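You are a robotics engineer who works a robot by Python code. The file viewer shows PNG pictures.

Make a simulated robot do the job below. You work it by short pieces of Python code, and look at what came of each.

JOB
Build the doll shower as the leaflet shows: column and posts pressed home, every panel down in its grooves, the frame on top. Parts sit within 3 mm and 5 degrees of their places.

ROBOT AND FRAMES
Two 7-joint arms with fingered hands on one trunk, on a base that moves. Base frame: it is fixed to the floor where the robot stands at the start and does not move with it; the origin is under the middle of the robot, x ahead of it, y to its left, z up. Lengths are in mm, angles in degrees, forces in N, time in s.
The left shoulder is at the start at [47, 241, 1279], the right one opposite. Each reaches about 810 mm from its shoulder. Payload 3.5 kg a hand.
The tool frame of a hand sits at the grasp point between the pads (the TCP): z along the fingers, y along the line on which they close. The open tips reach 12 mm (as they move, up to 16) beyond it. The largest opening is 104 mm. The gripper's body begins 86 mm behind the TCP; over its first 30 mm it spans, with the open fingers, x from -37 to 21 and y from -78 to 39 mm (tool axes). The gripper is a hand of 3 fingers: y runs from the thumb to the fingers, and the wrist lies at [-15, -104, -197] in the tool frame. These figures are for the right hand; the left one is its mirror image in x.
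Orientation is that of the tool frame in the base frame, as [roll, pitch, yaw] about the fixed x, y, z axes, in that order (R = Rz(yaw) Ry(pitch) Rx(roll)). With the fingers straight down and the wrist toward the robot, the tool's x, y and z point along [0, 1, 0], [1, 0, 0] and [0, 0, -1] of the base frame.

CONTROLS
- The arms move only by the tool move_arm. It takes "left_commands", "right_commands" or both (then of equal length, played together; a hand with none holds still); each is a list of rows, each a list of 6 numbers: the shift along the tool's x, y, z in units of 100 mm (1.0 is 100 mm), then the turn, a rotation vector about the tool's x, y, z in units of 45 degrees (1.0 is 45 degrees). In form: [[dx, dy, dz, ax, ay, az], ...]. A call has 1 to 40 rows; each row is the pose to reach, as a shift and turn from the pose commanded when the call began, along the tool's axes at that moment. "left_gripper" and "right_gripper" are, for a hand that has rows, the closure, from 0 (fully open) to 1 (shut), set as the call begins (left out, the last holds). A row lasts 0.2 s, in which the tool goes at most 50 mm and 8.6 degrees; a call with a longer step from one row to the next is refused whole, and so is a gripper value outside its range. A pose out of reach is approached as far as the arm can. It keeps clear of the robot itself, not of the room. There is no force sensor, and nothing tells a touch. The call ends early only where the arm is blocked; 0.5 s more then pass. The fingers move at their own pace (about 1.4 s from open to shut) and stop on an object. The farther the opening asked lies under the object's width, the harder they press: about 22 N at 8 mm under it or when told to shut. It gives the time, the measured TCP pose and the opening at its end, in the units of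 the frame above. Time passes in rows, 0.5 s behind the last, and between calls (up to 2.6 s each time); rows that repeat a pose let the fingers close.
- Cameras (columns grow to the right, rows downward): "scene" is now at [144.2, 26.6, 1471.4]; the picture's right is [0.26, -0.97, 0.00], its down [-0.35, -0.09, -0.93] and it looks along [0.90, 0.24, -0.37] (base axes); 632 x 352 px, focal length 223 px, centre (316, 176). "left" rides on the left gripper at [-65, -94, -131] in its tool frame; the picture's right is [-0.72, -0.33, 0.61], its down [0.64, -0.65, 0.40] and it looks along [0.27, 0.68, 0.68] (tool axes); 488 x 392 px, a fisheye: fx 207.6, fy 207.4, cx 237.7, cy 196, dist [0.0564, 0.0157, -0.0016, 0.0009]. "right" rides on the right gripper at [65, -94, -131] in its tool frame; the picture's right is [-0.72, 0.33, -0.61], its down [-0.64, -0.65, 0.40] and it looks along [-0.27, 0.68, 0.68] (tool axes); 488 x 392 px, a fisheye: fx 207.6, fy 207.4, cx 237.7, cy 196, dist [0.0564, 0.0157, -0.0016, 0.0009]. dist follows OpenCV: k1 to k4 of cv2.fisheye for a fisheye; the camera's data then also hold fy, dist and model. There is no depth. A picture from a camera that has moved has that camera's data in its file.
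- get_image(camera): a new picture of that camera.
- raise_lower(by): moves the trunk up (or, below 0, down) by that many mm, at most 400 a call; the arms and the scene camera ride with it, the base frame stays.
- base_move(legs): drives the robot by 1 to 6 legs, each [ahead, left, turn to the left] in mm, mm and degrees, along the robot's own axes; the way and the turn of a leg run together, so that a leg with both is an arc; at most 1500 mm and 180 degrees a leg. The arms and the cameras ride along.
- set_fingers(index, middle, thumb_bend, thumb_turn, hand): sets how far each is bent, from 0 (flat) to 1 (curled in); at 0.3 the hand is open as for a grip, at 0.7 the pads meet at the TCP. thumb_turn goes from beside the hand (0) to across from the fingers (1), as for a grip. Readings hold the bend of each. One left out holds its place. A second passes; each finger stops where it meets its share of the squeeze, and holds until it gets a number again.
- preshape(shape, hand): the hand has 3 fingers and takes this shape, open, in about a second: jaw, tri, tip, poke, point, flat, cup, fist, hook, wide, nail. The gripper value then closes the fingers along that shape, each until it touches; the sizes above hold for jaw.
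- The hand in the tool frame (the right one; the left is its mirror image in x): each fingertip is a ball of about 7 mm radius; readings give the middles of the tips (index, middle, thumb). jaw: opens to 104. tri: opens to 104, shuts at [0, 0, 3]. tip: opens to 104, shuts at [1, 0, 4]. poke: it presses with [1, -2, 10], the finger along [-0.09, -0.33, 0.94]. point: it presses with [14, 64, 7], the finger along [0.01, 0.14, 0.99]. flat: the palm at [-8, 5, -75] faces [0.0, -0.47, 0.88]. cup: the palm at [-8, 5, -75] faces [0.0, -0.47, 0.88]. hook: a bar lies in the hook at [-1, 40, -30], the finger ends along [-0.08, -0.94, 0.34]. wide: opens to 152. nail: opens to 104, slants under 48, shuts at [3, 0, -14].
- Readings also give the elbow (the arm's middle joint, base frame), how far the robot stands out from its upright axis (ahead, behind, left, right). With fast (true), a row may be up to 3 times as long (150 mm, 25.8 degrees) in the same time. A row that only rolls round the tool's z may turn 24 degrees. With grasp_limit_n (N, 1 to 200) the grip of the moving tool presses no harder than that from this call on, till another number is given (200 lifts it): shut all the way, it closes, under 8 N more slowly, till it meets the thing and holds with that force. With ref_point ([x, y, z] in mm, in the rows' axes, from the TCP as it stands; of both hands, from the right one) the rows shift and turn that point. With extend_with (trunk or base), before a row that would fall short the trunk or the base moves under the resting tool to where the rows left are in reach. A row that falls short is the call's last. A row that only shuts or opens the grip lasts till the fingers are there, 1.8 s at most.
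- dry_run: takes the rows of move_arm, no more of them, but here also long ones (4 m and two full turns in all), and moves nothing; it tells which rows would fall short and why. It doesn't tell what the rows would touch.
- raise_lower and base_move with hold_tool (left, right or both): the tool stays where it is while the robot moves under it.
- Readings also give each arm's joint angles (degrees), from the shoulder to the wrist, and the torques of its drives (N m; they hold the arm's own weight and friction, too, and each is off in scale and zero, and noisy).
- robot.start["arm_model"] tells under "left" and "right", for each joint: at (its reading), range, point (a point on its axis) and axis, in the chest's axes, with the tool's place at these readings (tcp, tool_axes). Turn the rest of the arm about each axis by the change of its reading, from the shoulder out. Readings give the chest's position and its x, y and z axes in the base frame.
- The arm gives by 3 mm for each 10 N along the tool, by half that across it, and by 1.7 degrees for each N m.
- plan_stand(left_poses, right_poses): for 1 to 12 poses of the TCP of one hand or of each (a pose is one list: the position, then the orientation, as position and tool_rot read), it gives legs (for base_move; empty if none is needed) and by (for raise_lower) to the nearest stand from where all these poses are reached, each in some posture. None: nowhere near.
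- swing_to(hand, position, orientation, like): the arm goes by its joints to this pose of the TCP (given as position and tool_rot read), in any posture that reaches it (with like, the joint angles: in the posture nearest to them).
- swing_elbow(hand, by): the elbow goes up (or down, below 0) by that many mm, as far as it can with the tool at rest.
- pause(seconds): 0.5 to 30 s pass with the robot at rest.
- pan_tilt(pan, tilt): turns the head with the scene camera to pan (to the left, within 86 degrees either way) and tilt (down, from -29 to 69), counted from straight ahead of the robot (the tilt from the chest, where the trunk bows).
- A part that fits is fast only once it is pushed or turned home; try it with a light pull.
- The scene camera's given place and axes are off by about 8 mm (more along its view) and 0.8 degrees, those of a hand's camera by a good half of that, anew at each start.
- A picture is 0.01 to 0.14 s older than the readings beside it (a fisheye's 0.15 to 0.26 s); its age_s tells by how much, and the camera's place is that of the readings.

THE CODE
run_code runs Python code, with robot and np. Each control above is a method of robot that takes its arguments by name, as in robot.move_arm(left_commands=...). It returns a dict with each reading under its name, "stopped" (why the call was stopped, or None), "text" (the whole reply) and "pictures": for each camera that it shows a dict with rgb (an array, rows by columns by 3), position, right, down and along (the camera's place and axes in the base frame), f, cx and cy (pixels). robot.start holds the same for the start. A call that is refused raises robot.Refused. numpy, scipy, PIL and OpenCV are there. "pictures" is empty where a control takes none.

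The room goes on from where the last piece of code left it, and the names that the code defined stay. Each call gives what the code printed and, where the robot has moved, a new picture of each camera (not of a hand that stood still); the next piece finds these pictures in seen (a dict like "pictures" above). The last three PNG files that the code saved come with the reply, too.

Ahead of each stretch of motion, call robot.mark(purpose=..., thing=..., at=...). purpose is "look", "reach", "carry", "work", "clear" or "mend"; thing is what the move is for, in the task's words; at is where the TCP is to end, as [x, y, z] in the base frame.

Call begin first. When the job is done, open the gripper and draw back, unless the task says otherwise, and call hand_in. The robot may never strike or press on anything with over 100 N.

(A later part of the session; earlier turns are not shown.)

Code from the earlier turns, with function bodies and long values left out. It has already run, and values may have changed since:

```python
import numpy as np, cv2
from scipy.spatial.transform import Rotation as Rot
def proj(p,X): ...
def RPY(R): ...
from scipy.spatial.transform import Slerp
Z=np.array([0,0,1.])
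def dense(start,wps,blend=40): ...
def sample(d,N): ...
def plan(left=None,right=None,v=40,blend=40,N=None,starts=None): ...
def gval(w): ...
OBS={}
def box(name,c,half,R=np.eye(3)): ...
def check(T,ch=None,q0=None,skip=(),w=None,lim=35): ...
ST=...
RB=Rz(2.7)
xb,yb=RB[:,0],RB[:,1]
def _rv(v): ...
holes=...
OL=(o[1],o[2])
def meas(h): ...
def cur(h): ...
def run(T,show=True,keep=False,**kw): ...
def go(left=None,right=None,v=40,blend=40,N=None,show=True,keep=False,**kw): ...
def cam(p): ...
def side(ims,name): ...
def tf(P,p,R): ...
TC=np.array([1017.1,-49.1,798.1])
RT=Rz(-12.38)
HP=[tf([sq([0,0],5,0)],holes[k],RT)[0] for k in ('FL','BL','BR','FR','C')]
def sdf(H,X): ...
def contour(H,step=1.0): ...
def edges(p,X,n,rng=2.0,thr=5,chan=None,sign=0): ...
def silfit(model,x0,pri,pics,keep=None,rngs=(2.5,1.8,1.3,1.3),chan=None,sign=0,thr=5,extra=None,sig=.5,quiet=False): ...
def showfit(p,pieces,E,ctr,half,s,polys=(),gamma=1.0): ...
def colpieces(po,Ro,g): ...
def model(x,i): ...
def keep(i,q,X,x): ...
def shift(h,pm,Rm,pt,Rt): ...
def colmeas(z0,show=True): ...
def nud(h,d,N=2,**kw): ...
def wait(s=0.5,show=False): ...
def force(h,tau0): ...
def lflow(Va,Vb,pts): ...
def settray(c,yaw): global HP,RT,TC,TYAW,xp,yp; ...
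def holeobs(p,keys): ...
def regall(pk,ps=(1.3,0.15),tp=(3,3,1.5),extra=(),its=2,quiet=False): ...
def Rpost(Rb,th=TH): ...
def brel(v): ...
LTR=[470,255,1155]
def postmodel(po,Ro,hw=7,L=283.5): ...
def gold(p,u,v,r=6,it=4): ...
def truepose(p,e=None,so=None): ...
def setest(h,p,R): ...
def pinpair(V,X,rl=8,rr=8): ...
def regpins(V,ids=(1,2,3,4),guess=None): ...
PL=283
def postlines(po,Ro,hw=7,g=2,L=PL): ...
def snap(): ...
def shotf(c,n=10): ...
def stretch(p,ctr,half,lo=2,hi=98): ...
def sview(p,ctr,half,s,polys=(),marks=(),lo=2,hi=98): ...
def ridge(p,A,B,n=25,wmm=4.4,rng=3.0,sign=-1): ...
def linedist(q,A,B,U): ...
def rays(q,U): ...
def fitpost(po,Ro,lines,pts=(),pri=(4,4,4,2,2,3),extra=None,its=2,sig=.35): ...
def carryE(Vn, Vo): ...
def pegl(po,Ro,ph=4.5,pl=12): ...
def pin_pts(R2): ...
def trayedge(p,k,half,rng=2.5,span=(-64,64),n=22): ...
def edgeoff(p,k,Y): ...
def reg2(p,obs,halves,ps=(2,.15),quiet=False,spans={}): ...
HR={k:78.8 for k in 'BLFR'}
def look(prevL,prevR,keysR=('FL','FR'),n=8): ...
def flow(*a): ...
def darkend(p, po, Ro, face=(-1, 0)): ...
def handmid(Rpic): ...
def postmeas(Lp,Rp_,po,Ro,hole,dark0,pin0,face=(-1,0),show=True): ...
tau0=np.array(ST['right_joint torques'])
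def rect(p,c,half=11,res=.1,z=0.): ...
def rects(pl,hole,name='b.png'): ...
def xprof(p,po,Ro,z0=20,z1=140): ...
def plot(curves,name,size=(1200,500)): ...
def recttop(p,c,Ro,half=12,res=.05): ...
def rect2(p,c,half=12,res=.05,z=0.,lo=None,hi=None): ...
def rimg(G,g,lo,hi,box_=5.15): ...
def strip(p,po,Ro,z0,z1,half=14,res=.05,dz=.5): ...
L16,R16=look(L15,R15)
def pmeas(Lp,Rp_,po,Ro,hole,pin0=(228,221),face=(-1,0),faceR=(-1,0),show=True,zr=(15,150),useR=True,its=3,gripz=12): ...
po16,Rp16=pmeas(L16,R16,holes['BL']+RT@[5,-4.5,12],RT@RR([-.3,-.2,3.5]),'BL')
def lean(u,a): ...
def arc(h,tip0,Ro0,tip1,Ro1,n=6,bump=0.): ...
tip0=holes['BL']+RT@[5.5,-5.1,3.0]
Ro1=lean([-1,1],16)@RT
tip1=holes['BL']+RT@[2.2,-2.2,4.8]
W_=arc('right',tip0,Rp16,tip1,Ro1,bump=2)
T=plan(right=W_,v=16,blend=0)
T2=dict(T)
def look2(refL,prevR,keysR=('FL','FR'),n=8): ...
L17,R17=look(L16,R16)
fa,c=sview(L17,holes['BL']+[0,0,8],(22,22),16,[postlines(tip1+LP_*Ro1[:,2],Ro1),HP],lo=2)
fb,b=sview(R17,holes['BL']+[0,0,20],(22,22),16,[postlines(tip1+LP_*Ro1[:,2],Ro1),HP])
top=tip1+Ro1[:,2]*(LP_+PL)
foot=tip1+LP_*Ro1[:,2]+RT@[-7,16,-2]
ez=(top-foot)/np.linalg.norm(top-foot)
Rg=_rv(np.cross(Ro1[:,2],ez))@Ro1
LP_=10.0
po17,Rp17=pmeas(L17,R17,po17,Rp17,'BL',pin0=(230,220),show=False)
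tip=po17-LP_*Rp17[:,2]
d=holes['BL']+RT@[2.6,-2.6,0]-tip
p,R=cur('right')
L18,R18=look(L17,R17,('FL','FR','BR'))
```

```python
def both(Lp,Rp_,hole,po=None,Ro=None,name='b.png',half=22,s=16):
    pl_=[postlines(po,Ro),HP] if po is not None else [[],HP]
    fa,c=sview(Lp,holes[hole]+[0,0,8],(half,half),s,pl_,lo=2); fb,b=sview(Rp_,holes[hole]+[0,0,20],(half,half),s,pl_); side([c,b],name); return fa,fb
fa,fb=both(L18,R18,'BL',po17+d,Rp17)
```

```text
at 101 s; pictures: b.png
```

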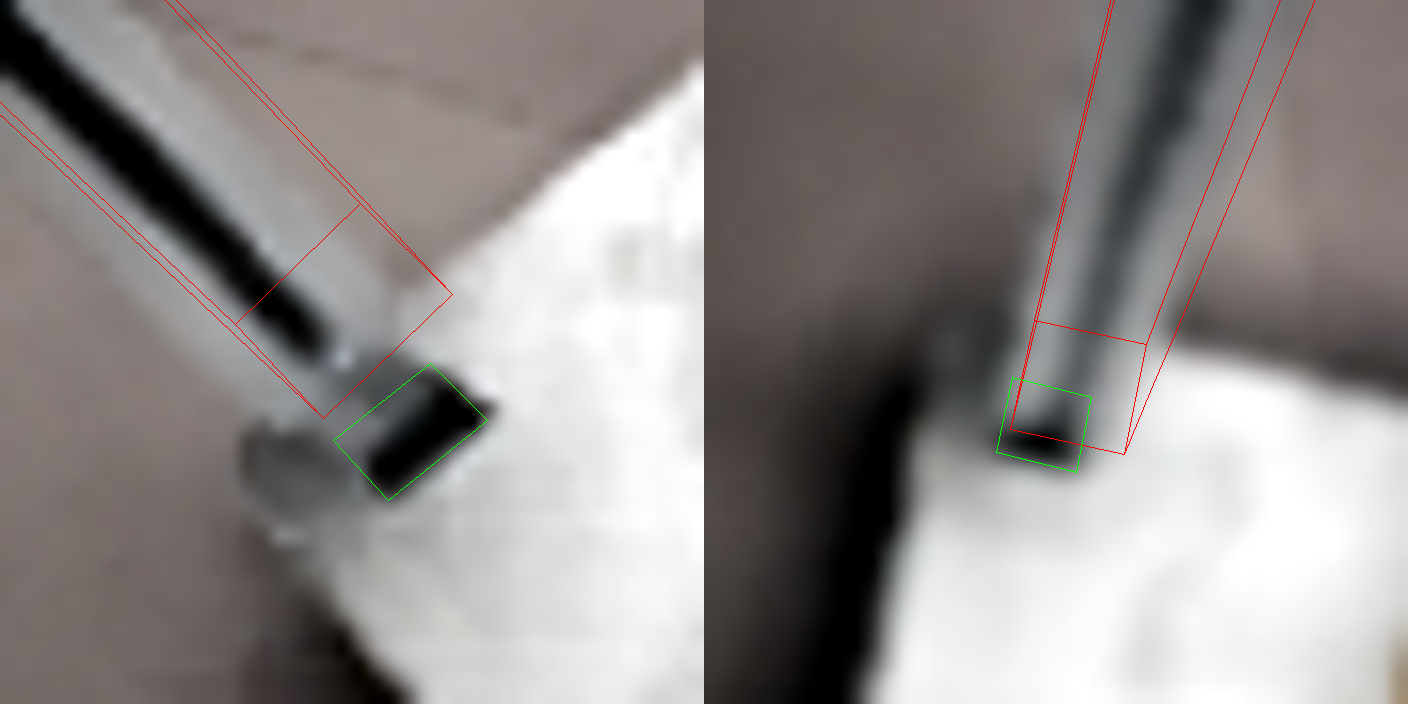

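```python
def refoot(po,Ro,dv):
    top=po+Ro[:,2]*PL; foot=po+RT@np.array(dv,float); ez=(top-foot)/np.linalg.norm(top-foot); return foot,_rv(np.cross(Ro[:,2],ez))@Ro
po18,Rp18=pmeas(L18,R18,*refoot(po17+d,Rp17,[0,3.3,-.4]),'BL',pin0=(230,220))
```

```text
fit res [1.0, -0.2, 0.2, 0.1, -0.4, -0.1, -0.1, -0.4, -0.3, -0.3, -0.5, -0.3, -0.5, -0.4, -0.5, -0.6, -0.5, -0.5, 1.6, 1.7, 1.7, 1.4, 1.3, 0.9, 0.8, 0.7, 0.8, 1.2, 0.2, -0.5, -2.8, -0.0, 0.0, 0.0, -0.0, 0.0, 0.1] sd [1.35, 0.5, 1.08, 0.09, 0.15, 0.5]
foot [ 1.8  2.  14.4] tip [3.5 0.9 4.6] low corner [-1.   5.4  3.3] tilt [-6.8 -9.9  0.9]
at 101 s; pictures: a.png
```

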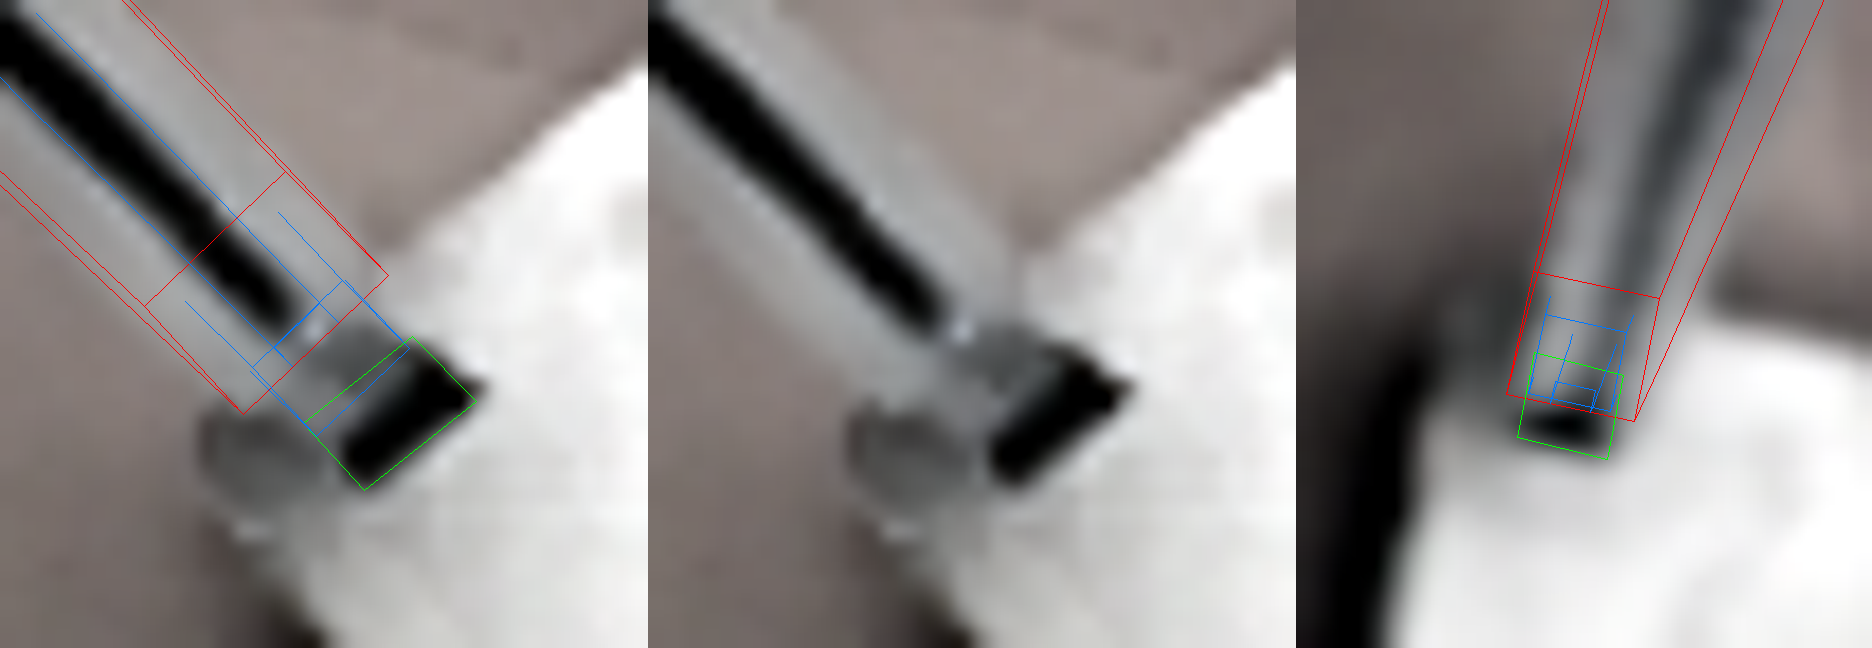

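```python
p,R=cur('right'); d1=RT@np.array([-1.2,-2.8,-.7]); d=RT@np.array([-1.2,-2.8,-4.7])
robot.mark(purpose='carry',thing='post',at=(p+d).tolist())
tau1=np.array(ST['right_joint torques'])
go(right=[(p+d1,R),(p+d,R)],N=5,blend=2,keep=True,show=False); wait()
L19,R19=look(L17,R18,('FL','FR','BR')); print(force('right',tau1),meas('right')[0]-R18['tools']['right'][0],truepose(R19)[0]-truepose(R18)[0])
fa,fb=both(L19,R19,'BL',po18+d,Rp18)
po19,Rp19=pmeas(L19,R19,po18+d,Rp18,'BL',pin0=(230,220))
```

```text
left shift px [[-0.13, -0.08], [0.0, -0.05], [-0.06, -0.09], [-0.09, -0.07]]
reg2 right [-0.09, -0.04, 1.6, 0.14, -0.0, 0.08] pts [-0.2, 0.3, -1.3, -0.2, -0.7, 0.5] {'B': (19, 78.6), 'L': (22, 78.9), 'F': (22, 78.7), 'R': (22, 78.9)}
[-1.4 -2.  -2.3] [-2.7 -1.  -2.5] [-1.7 -0.9 -1.5]
fit res [2.2, -0.0, -0.3, -0.1, -0.7, -0.5, -0.5, -0.6, -0.8, -0.8, -0.5, -0.8, -0.8, -0.7, -0.9, -0.8, -0.7, -0.9, 2.3, 2.2, 2.2, 2.3, 2.5, 2.8, 2.9, 2.8, 2.6, 2.5, 0.9, 0.3, -5.1, 1.9, -0.4, 2.6, -0.3, -1.0, 0.0] sd [2.34, 0.83, 1.61, 0.13, 0.22, 0.5]
foot [27.4 -0.9 22.9] tip [30.2 -2.1 13.4] low corner [25.8  2.4 11.5] tilt [ -7.1 -16.3   0.9]
at 103 s; pictures: scene, right, b.png, a.png
```

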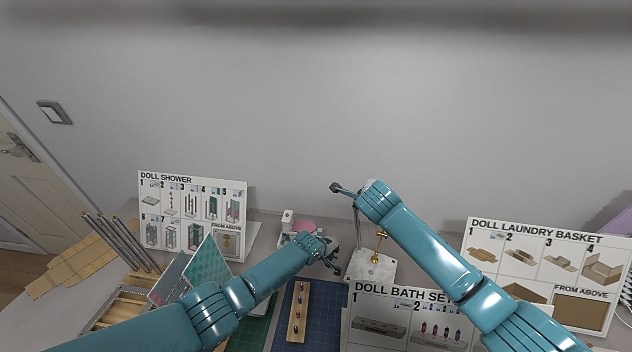

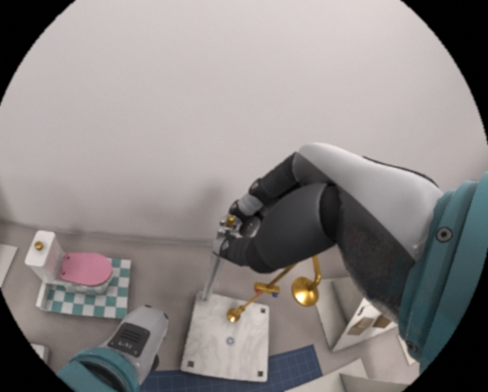

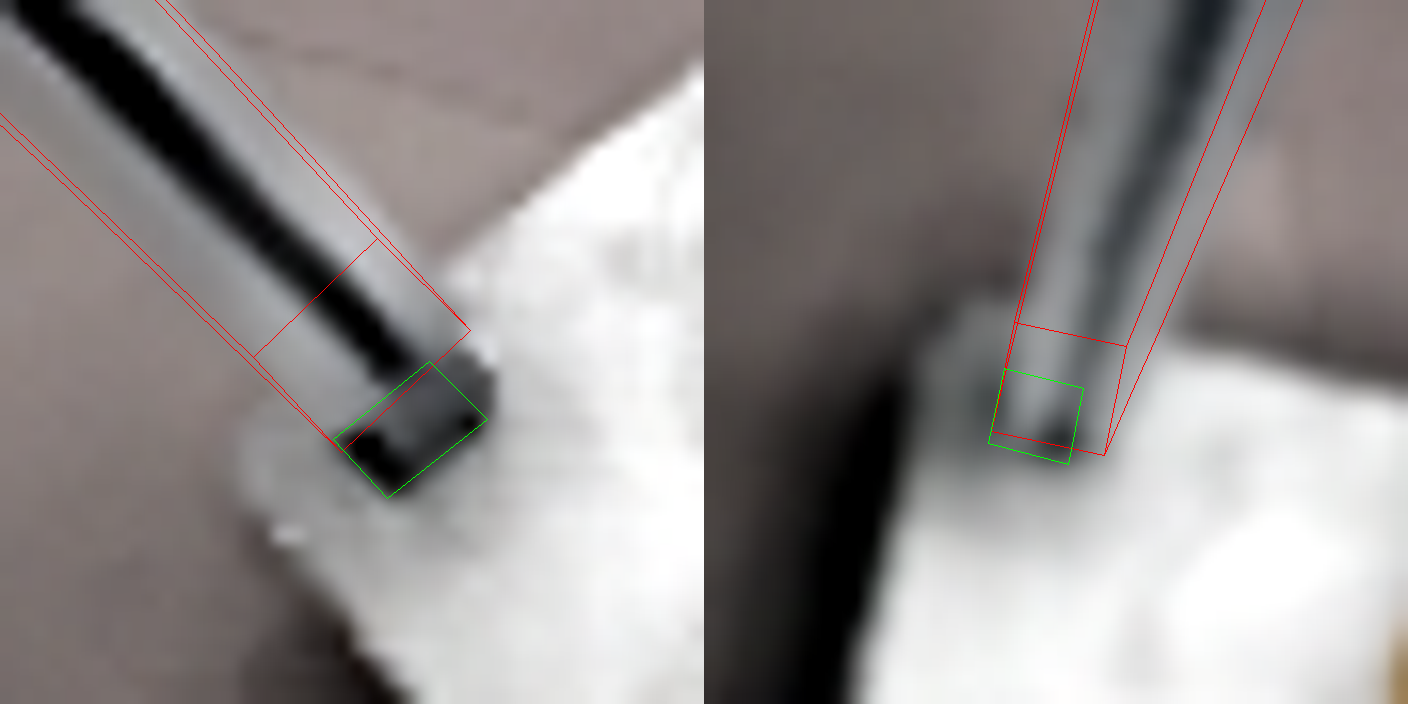

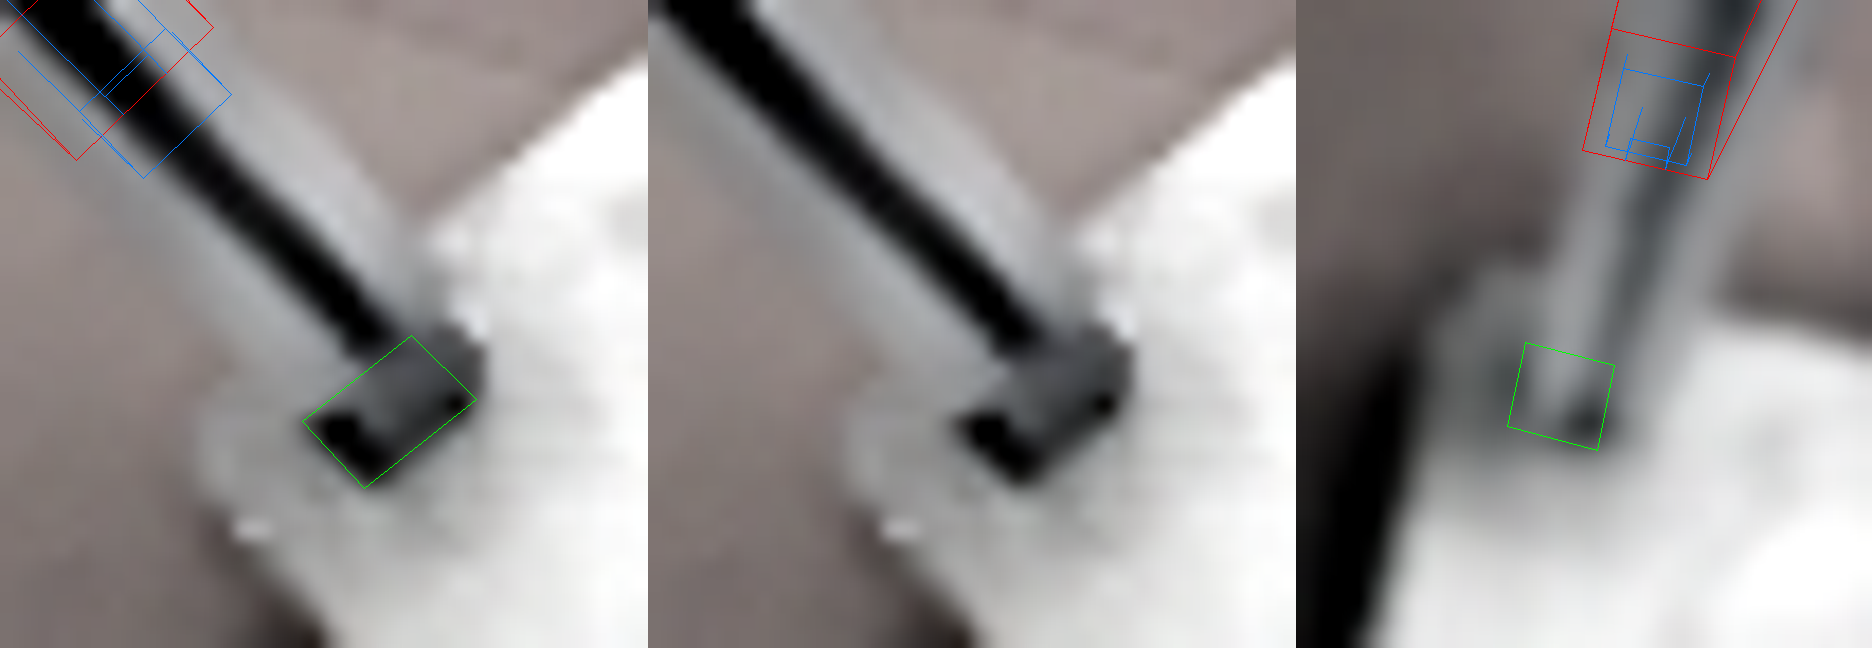

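```python
p,R=cur('right'); d1=Rp18@np.array([-2.5,5.5,.8]); d=Rp18@np.array([-3,6.5,2.2])
robot.mark(purpose='carry',thing='post',at=(p+d).tolist())
go(right=[(p+d1,R),(p+d,R)],N=5,blend=2,keep=True,show=False); wait()
L20,R20=look(L17,R19,('FL','FR','BR')); print(force('right',tau1),meas('right')[0]-R19['tools']['right'][0],truepose(R20)[0]-truepose(R19)[0],d)
fa,a=sview(L19,holes['BL']+[0,0,5],(16,16),20,[[],HP],lo=2); fa,b=sview(L20,holes['BL']+[0,0,5],(16,16),20,[[],HP],lo=2); fb,c=sview(R20,holes['BL']+[0,0,10],(16,16),20,[[],HP]); side([a,b,c],'b.png')
```

```text
left shift px [[-0.04, 0.18], [-0.02, 0.04], [0.03, 0.06], [0.02, 0.04]]
reg2 right [0.09, -0.39, 1.9, 0.11, 0.04, 0.11] pts [-1.0, 0.4, -0.7, -0.1, -0.9, 1.3] {'B': (19, 78.6), 'L': (22, 79.0), 'F': (22, 78.8), 'R': (22, 78.8)}
[ 0.   0.5 -0.2] [-2.5  6.4 -0.7] [-2.2  6.1 -0.6] [-1.6  7.3  0.9]
at 104 s; pictures: scene, right, b.png
```

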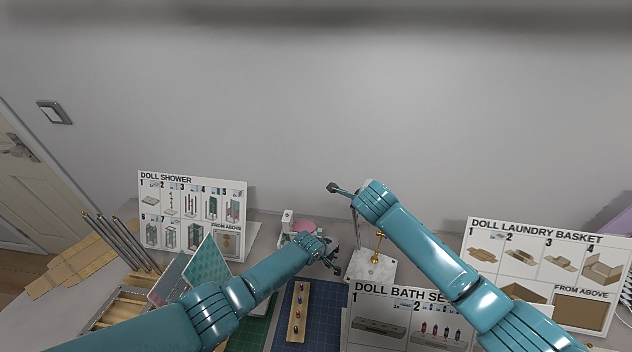

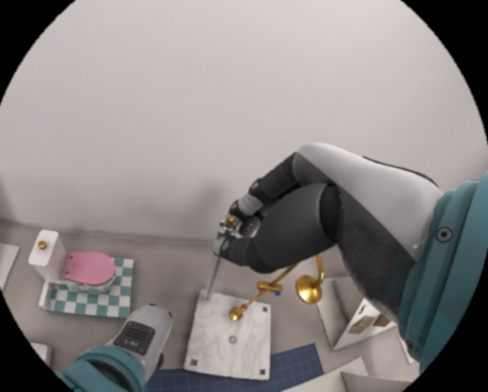

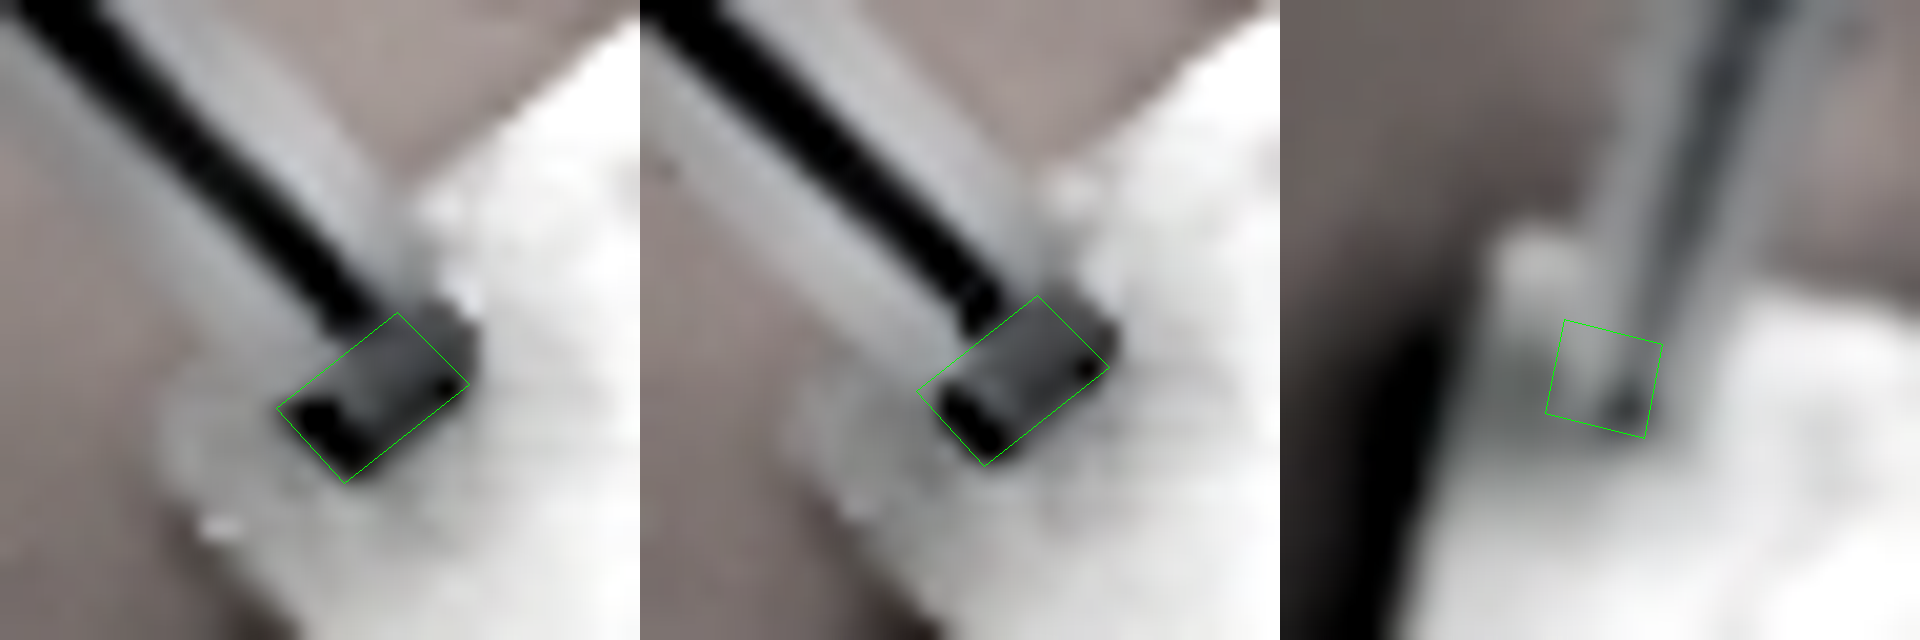

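```python
p,R=cur('right'); d=Rp18@np.array([-1,4,.7])
go(right=[(p+d,R)],N=3,keep=True,show=False); wait()
L21,R21=look(L17,R20,('FL','FR','BR')); print(force('right',tau1),meas('right')[0]-R20['tools']['right'][0],truepose(R21)[0]-truepose(R20)[0],d)
fa,a=sview(L20,holes['BL']+[0,0,5],(16,16),20,[[],HP],lo=2); fa,b=sview(L21,holes['BL']+[0,0,5],(16,16),20,[[],HP],lo=2); fb,c=sview(R21,holes['BL']+[0,0,10],(16,16),20,[[],HP]); side([a,b,c],'b.png')
```

```text
left shift px [[0.01, 0.07], [-0.07, 0.04], [0.01, 0.03], [-0.03, 0.05]]
reg2 right [-0.02, 0.2, 1.76, 0.07, 0.04, 0.09] pts [-0.5, -0.0, -0.8, -0.2, -0.7, 1.5] {'B': (20, 78.7), 'L': (21, 78.9), 'F': (22, 78.8), 'R': (22, 78.7)}
[-0.6 -0.6 -0.1] [ 0.2  4.8 -0.7] [-0.4  4.8 -1.1] [-0.1  4.2  0. ]
at 106 s; pictures: scene, right, b.png
```

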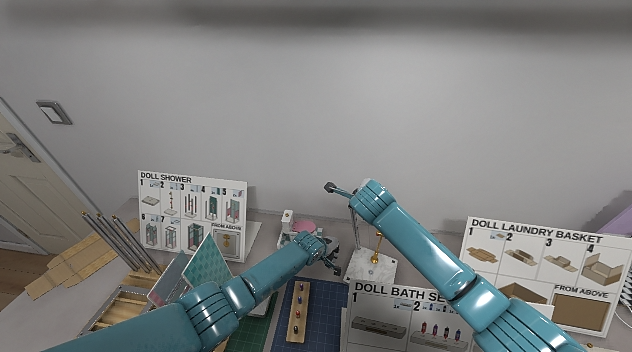

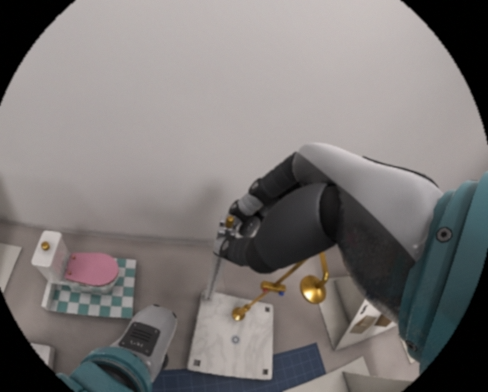

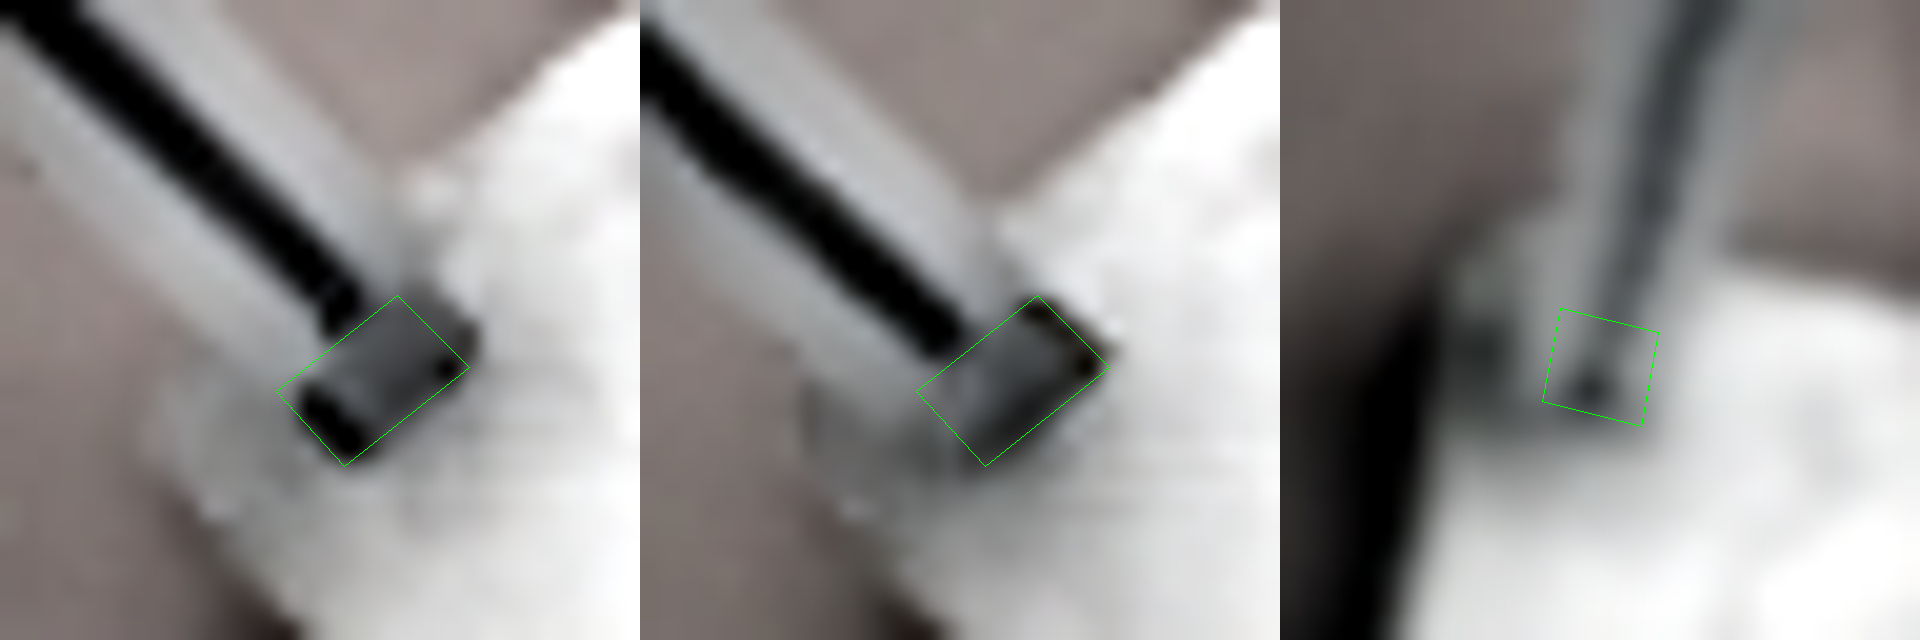

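```python
p,R=cur('right')
hm=handmid(R21); tipn=holes['BL']+RT@[-.3,.3,.5]; ez=(hm-tipn)/np.linalg.norm(hm-tipn); Rn=_rv(np.cross(Z,ez)/np.linalg.norm(np.cross(Z,ez))*np.arccos(ez[2]))@RT
print('lean now',RPY(RT.T@Rn),np.linalg.norm(hm-tipn))
Rh=Slerp([0,1],Rot.from_matrix([Rn,RT]))(0.35).as_matrix()
W_=[(p-2.0*ez,R)]; D=Rh@Rn.T; W_.append((tipn+D@(p-4.5*ez-tipn),D@R))
robot.mark(purpose='work',thing='post',at=W_[-1][0].tolist())
run({'right':[(p-1.0*ez,R),(p-2.0*ez,R)]+sample(dense(W_[0],W_[1:]),5)},keep=True,show=False); wait()
L22,R22=look(L17,R21,('FL','FR','BR')); print(force('right',tau1),np.linalg.norm(handmid(R22)-tipn))
fa,a=sview(L21,holes['BL']+[0,0,5],(16,16),20,[[],HP],lo=2); fa,b=sview(L22,holes['BL']+[0,0,5],(16,16),20,[[],HP],lo=2); fb,c=sview(R22,holes['BL']+[0,0,10],(16,16),20,[[],HP]); side([a,b,c],'b.png')
```

```text
lean now [ -8.5 -10.3   0.8] 279.31486911678223
left shift px [[-0.11, 0.07], [-0.05, 0.04], [-0.01, 0.02], [-0.01, 0.06]]
reg2 right [0.86, -0.09, 2.35, 0.1, 0.02, 0.06] pts [-1.4, 0.1, -0.1, -0.7, -1.0, 0.8] {'B': (19, 78.6), 'L': (22, 79.0), 'F': (22, 78.7), 'R': (22, 78.9)}
[-0.4 -0.4 -0.4] 273.10514437887224
at 108 s; pictures: scene, right, b.png
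```

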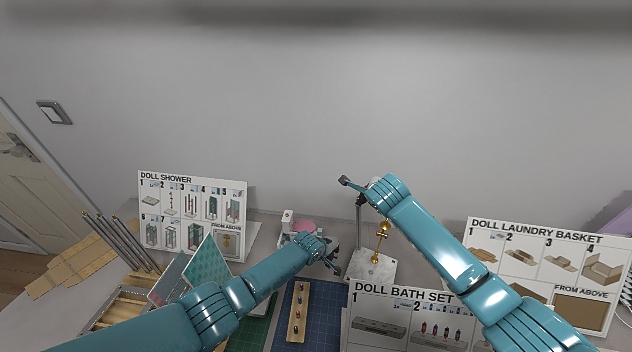

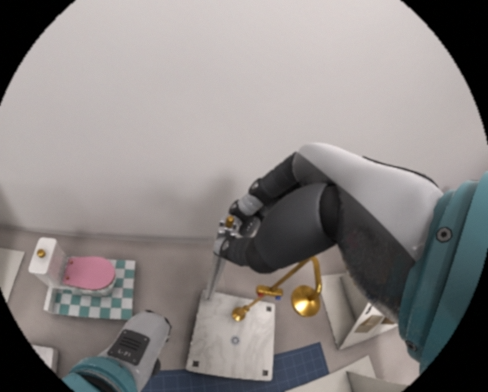

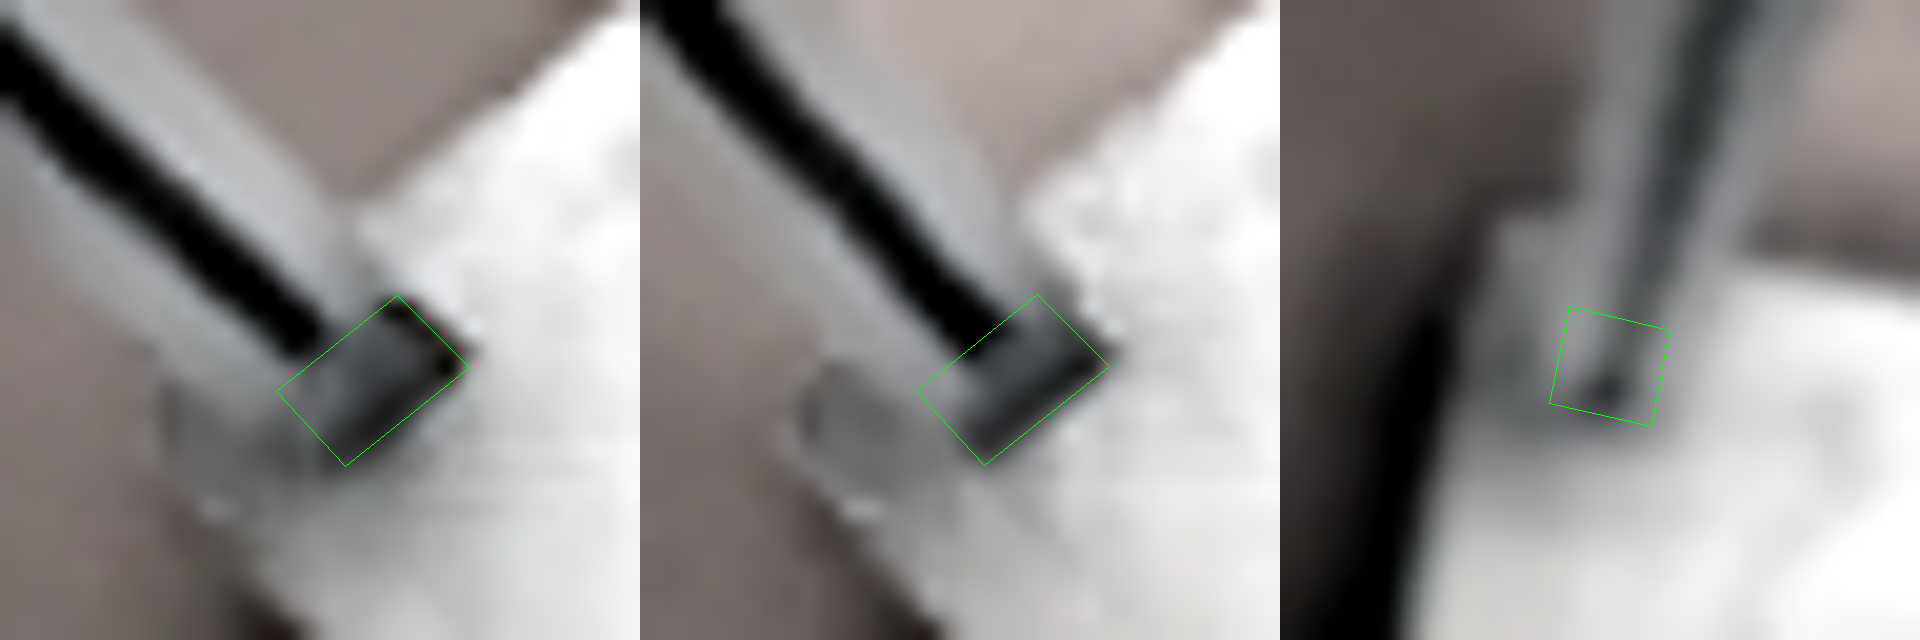

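```python
p,R=cur('right'); hm=handmid(R22); piv=holes['BL']+[0,0,-2.]
ez=(hm-piv)/np.linalg.norm(hm-piv); Rn=_rv(np.cross(Z,ez)/np.linalg.norm(np.cross(Z,ez))*np.arccos(ez[2]))@RT; print(RPY(RT.T@Rn))
W_=arc('right',piv,Rn,piv+[0,0,-2.5],RT,n=4)
pe,Re=W_[-1]
tr=sample(dense(cur('right'),W_,0),6)+[(pe-[0,0,k],Re) for k in (3,7,11,14)]
robot.mark(purpose='work',thing='post',at=(pe-[0,0,3]).tolist())
run({'right':tr},keep=True,show=False); wait()
L23,R23=look(L17,R22,('FL','FR','BR')); print(force('right',tau0),RT.T@(handmid(R23)-holes['BL']),gold(R23,228,219,8)[1:3])
fa,a=sview(L22,holes['BL']+[0,0,5],(16,16),20,[[],HP],lo=2); fa,b=sview(L23,holes['BL']+[0,0,5],(16,16),20,[postlines(holes['BL'],RT)],lo=2); fb,c=sview(R23,holes['BL']+[0,0,10],(16,16),20,[postlines(holes['BL'],RT)]); side([a,b,c],'b.png')
```

```text
[-5.5 -6.7  0.3]
left shift px [[-0.6, -0.47], [-0.42, 0.04], [-0.68, -0.36], [-0.57, -0.15]]
reg2 right [0.46, -0.77, 0.48, 0.09, -0.01, -0.08] pts [0.4, 0.0, -0.1, -0.0, 7.5, 18.0] {'B': (19, 78.9), 'L': (22, 78.8), 'F': (22, 78.8), 'R': (12, 79.1)}
[-1.3 -0.1 -9. ] [  0.6   1.9 267.2] (np.float64(229.27406307628567), np.float64(219.31629329032305))
at 111 s; pictures: scene, right, b.png
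```

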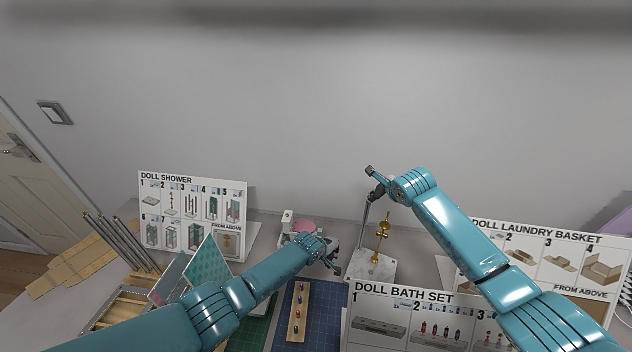

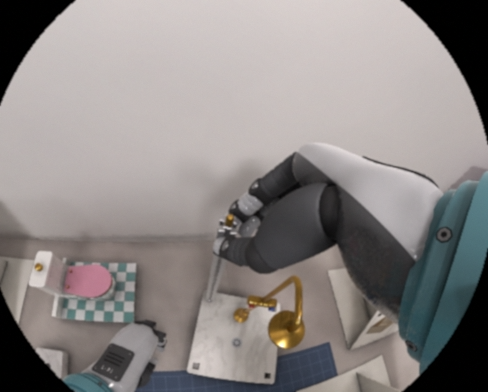

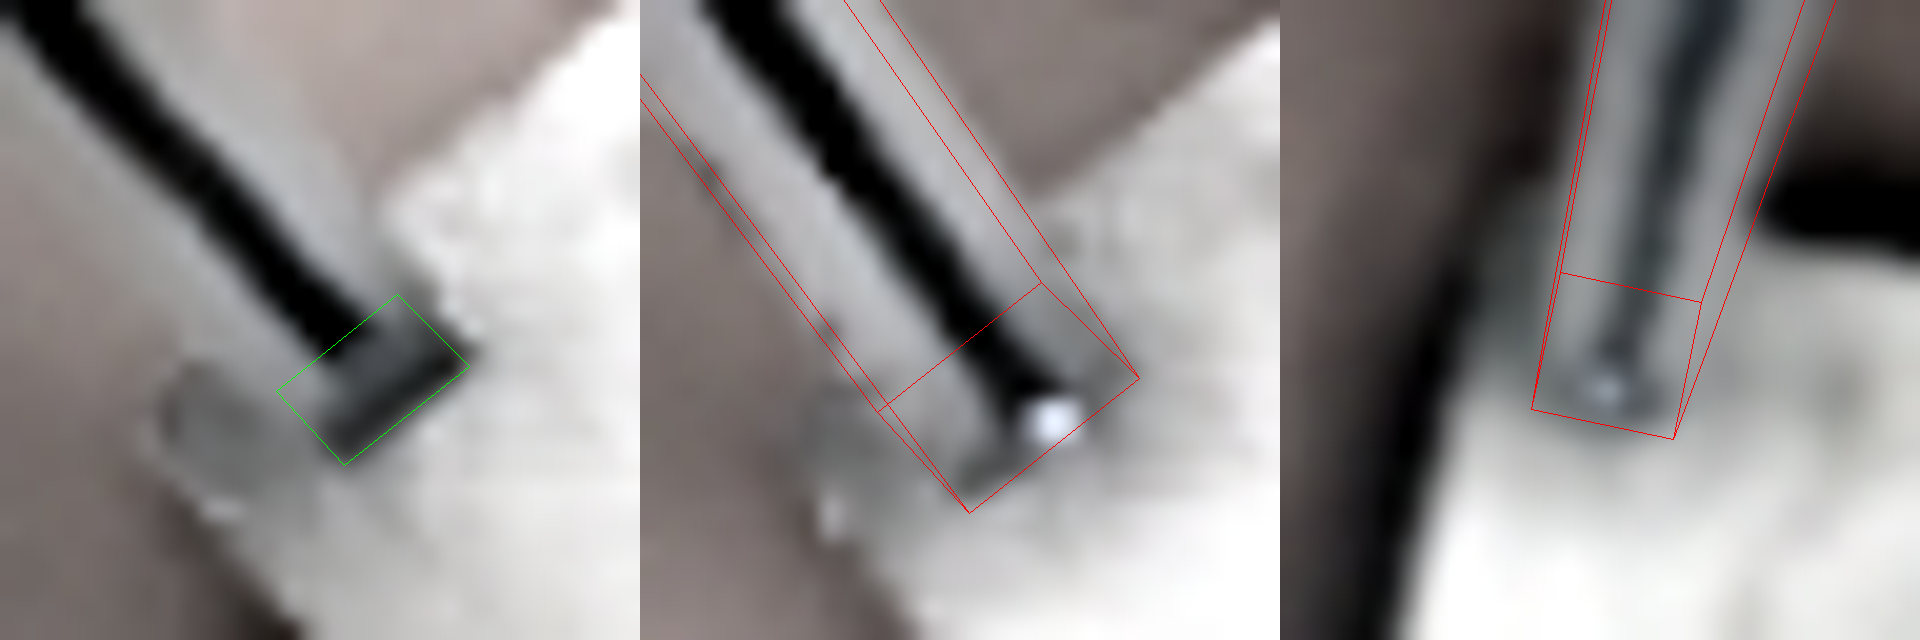

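```python
p,R=cur('right'); print(p, meas('right')[0])
robot.mark(purpose='work',thing='post',at=(p+[0,0,13]).tolist())
run({'right':[(p-[0,0,4],R),(p-[0,0,8],R)]},keep=True,show=False); print(force('right',tau0), meas('right')[0])
run({'right':[(p+[0,0,k],R) for k in (-2,5,11,13.5)]},keep=True,show=False); wait()
L24,R24=look(L17,R23,('FL','FR')); print(force('right',tau0),meas('right')[0],RT.T@(handmid(R24)-holes['BL']),gold(R24,228,221,8)[1:3])
fa,a=sview(L23,holes['BL']+[0,0,5],(16,16),20,[postlines(holes['BL'],RT)],lo=2); fa,b=sview(L24,holes['BL']+[0,0,5],(16,16),20,[postlines(holes['BL'],RT)],lo=2); fb,c=sview(R24,holes['BL']+[0,0,10],(16,16),20,[postlines(holes['BL'],RT)]); side([a,b,c],'b.png')
```

```text
[1095.2   -6.6 1057.2] [1094.    -4.2 1066.1]
[ -1.7  -0.2 -17.6] [1095.2   -3.1 1064.3]
left shift px [[-1.4, 0.69], [-2.89, 0.96], [-2.24, 0.22], [-2.18, 0.69]]
reg2 right [-6.09, 1.2, 0.47, -0.05, 1.32, 0.08] pts [0.1, -0.8, -0.1, 0.2] {'B': (11, 79.1), 'L': (22, 78.7), 'F': (22, 78.9), 'R': (13, 78.6)}
[2.  1.9 6.1] [1093.2   -5.3 1071.1] [ -2.9   1.9 269.5] (np.float64(229.9285519542781), np.float64(222.05513550049875))
at 113 s; pictures: scene, right, b.png
```

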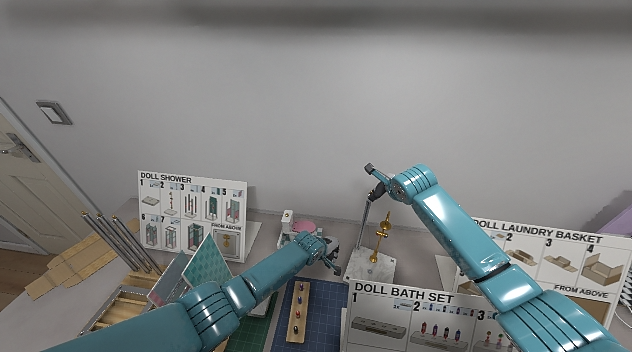

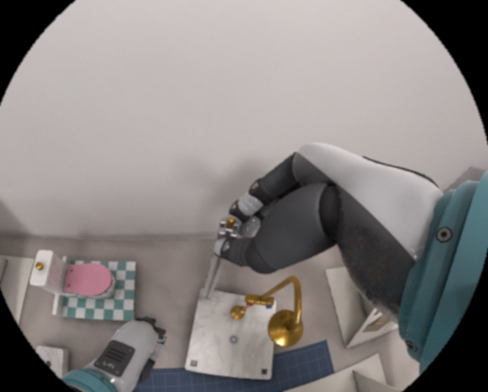

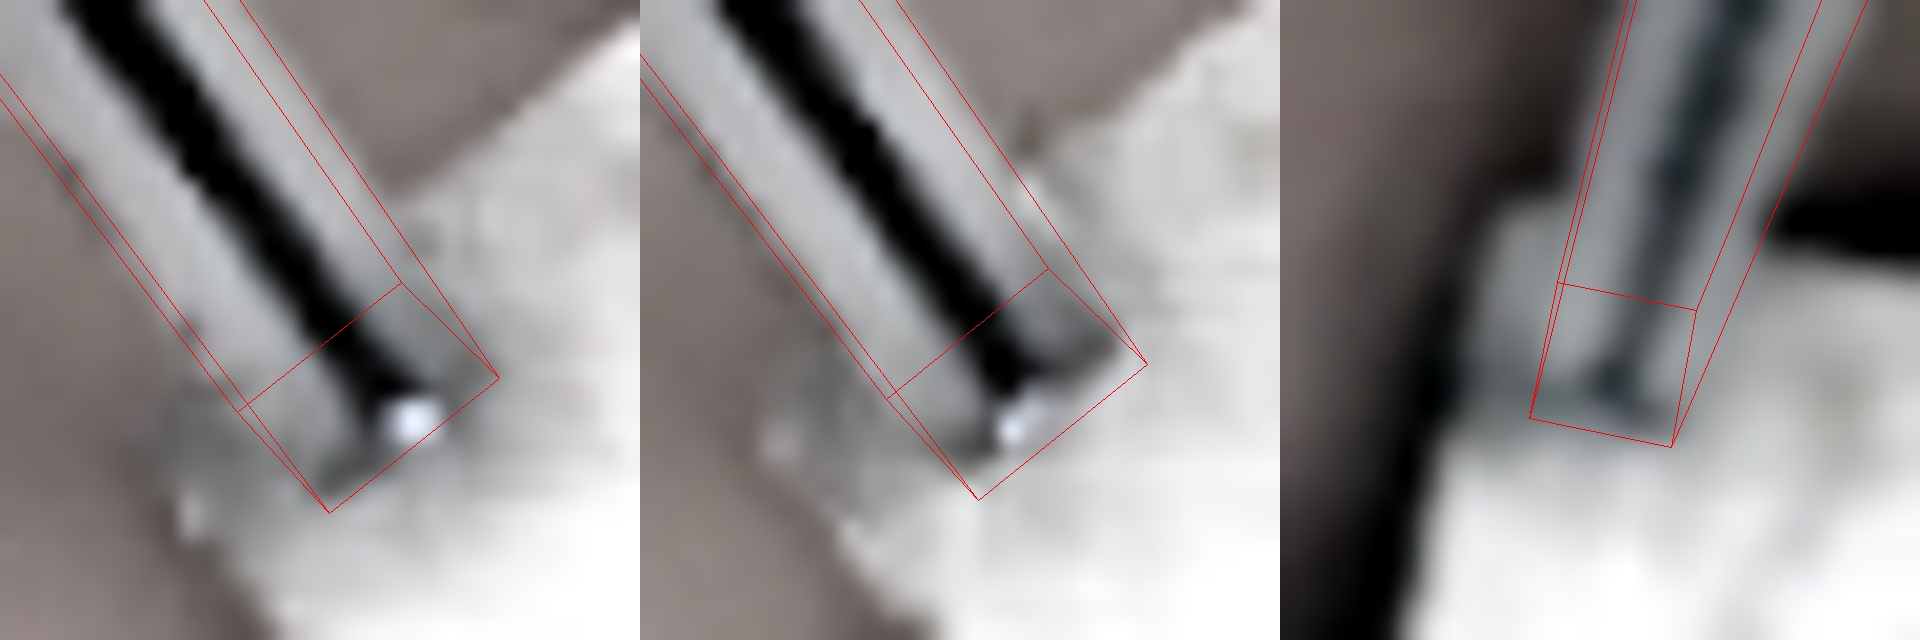

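```python
p,R=cur('right')
robot.mark(purpose='clear',thing='post',at=(p-[0,0,4.5]).tolist())
go(right=[(p+[.5,0,-4.5],R)],N=2,keep=True,show=False); print(force('right',tau0),meas('right')[0])
print('post axes in tool',np.round(meas('right')[1].T@RT,2))
print({k:(np.round(v[0]).tolist(),np.round(v[1]).tolist()) for k,v in OBS.items()})
print(RB,xb,yb,OL,LTR)
```

```text
[-3.8 -2.5  2.8] [1093.7   -3.3 1069.5]
post axes in tool [[ 0.2  0.8  0.5]
 [ 1.  -0.2 -0.1]
 [ 0.1  0.5 -0.9]]
{'table': ([930.0, -100.0, 760.0], [305.0, 1150.0, 21.0]), 'wall': ([1275.0, 0.0, 1500.0], [50.0, 2000.0, 1500.0]), 'leafShower': ([1031.0, 621.0, 915.0], [3.0, 209.0, 154.0]), 'leafBath': ([783.0, -177.0, 914.0], [3.0, 210.0, 152.0]), 'leafLaundry': ([1040.0, -499.0, 914.0], [3.0, 210.0, 151.0]), 'toilet': ([1102.0, 215.0, 830.0], [32.0, 52.0, 38.0]), 'bottles': ([845.0, 176.0, 805.0], [95.0, 28.0, 25.0]), 'shelf': ([892.0, 300.0, 793.0], [88.0, 32.0, 13.0]), 'teal': ([826.0, 402.0, 940.0], [60.0, 3.0, 130.0]), 'glass2': ([826.0, 443.0, 890.0], [60.0, 3.0, 75.0]), 'pink2': ([822.0, 488.0, 860.0], [60.0, 3.0, 45.0]), 'glass1': ([822.0, 532.0, 890.0], [60.0, 3.0, 75.0]), 'pink1': ([820.0, 578.0, 860.0], [60.0, 3.0, 45.0]), 'post1': ([856.0, 742.0, 955.0], [7.0, 7.0, 150.0]), 'post2': ([857.0, 697.0, 955.0], [7.0, 7.0, 150.0]), 'post3': ([860.0, 652.0, 955.0], [7.0, 7.0, 150.0]), 'frame': ([732.0, 684.0, 805.0], [76.0, 76.0, 10.0]), 'tray': ([1016.0, -47.0, 788.0], [76.0, 76.0, 10.0]), 'leafFoot': ([800.0, -170.0, 783.0], [100.0, 215.0, 3.0]), 'toiletbase': ([1100.0, 218.0, 788.0], [54.0, 75.0, 8.0]), 'tank': ([1101.0, 277.0, 855.0], [32.0, 20.0, 70.0]), 'column': ([1031.0, -51.0, 933.0], [31.0, 17.0, 132.0])}
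[[ 1. -0.  0.]
 [ 0.  1.  0.]
 [ 0.  0.  1.]] [1. 0. 0.] [-0.  1.  0.] (array([995.1,  95.3, 838.1]), array([[ 0.3,  1. , -0. ],
       [ 1. , -0.3, -0.1],
       [-0.1, -0. , -1. ]])) [470, 255, 1155]
at 114 s; pictures: scene
```

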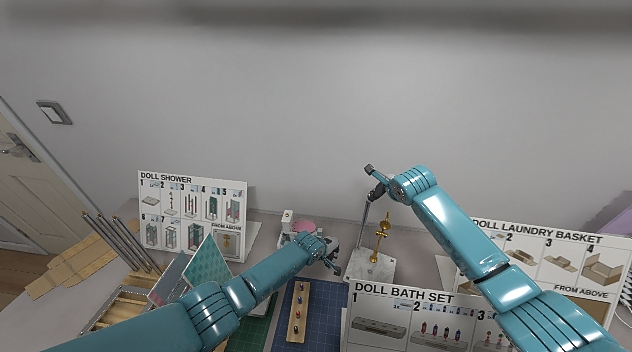

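```python
box('pBL',holes['BL']+[0,0,147],[7,7,147],RT)
p,R=cur('right'); Rpk=Rpost(RB,60); print(RPY(Rpk))
pr=brel([440,10,1160]); pl_=brel(LTR)
Wr=[(p-[0,0,1]-45*R[:,2],R),(pr,Rpk)]; Wl=[(np.array([972,175,990.]),OL[1]),(pl_,OL[1])]
T=plan(Wl,Wr,v=42); n=len(T['right'])
T={'right':[(p-[0,0,1],R)]*3+T['right'],'left':T['left']+[T['left'][-1]]*3}
check(T,w={'right':44,'left':8})
robot.mark(purpose='clear',thing='post',at=pr.tolist())
run(T,right_gripper=gval(44))
```

```text
[180.  -30.   92.7]
right rows 15 ikerr 0.0 limit margin (24, 4) q [42.0, 19.0, -46.0, 120.0, 30.0, -86.0, 69.0] elbow [ 694.4 -272.1 1170.6] {'column': (33, 'finger', 6), 'pBL': (10, 'thumb', 0)}
left rows 15 ikerr 0.0 limit margin (24, 6) q [35.0, 43.0, -18.0, 116.0, 51.0, -90.0, 22.0] elbow [ 644.7  484.1 1203.3] {}
arm-arm 128
    right meas-cmd [-4.7  2.4  2. ] [-0.1, -0.0, 0.1]
    left meas-cmd [-1.5  0.8 -1.4] [-0.2, 0.07, 0.25]
t 117.4 base [461.0, 48.5, -0.5] chest [472.5, 47.8, 1379.8] trunk [-475.0, 279.0]
  left [930.9, 298.9, 1153.6] [-178.7, 5.7, 75.2] w 8.3 q [33.5, 40.8, -16.0, 116.2, 49.7, -91.8, 21.1] el [645.3, 477.9, 1195.6]
  right [895.1, 55.8, 1162.0] [180.0, -29.9, 92.8] w 44.9 q [42.8, 18.8, -46.6, 120.5, 29.7, -86.2, 70.3] el [695.5, -270.7, 1169.6]
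at 117 s; pictures: scene, right, left
```

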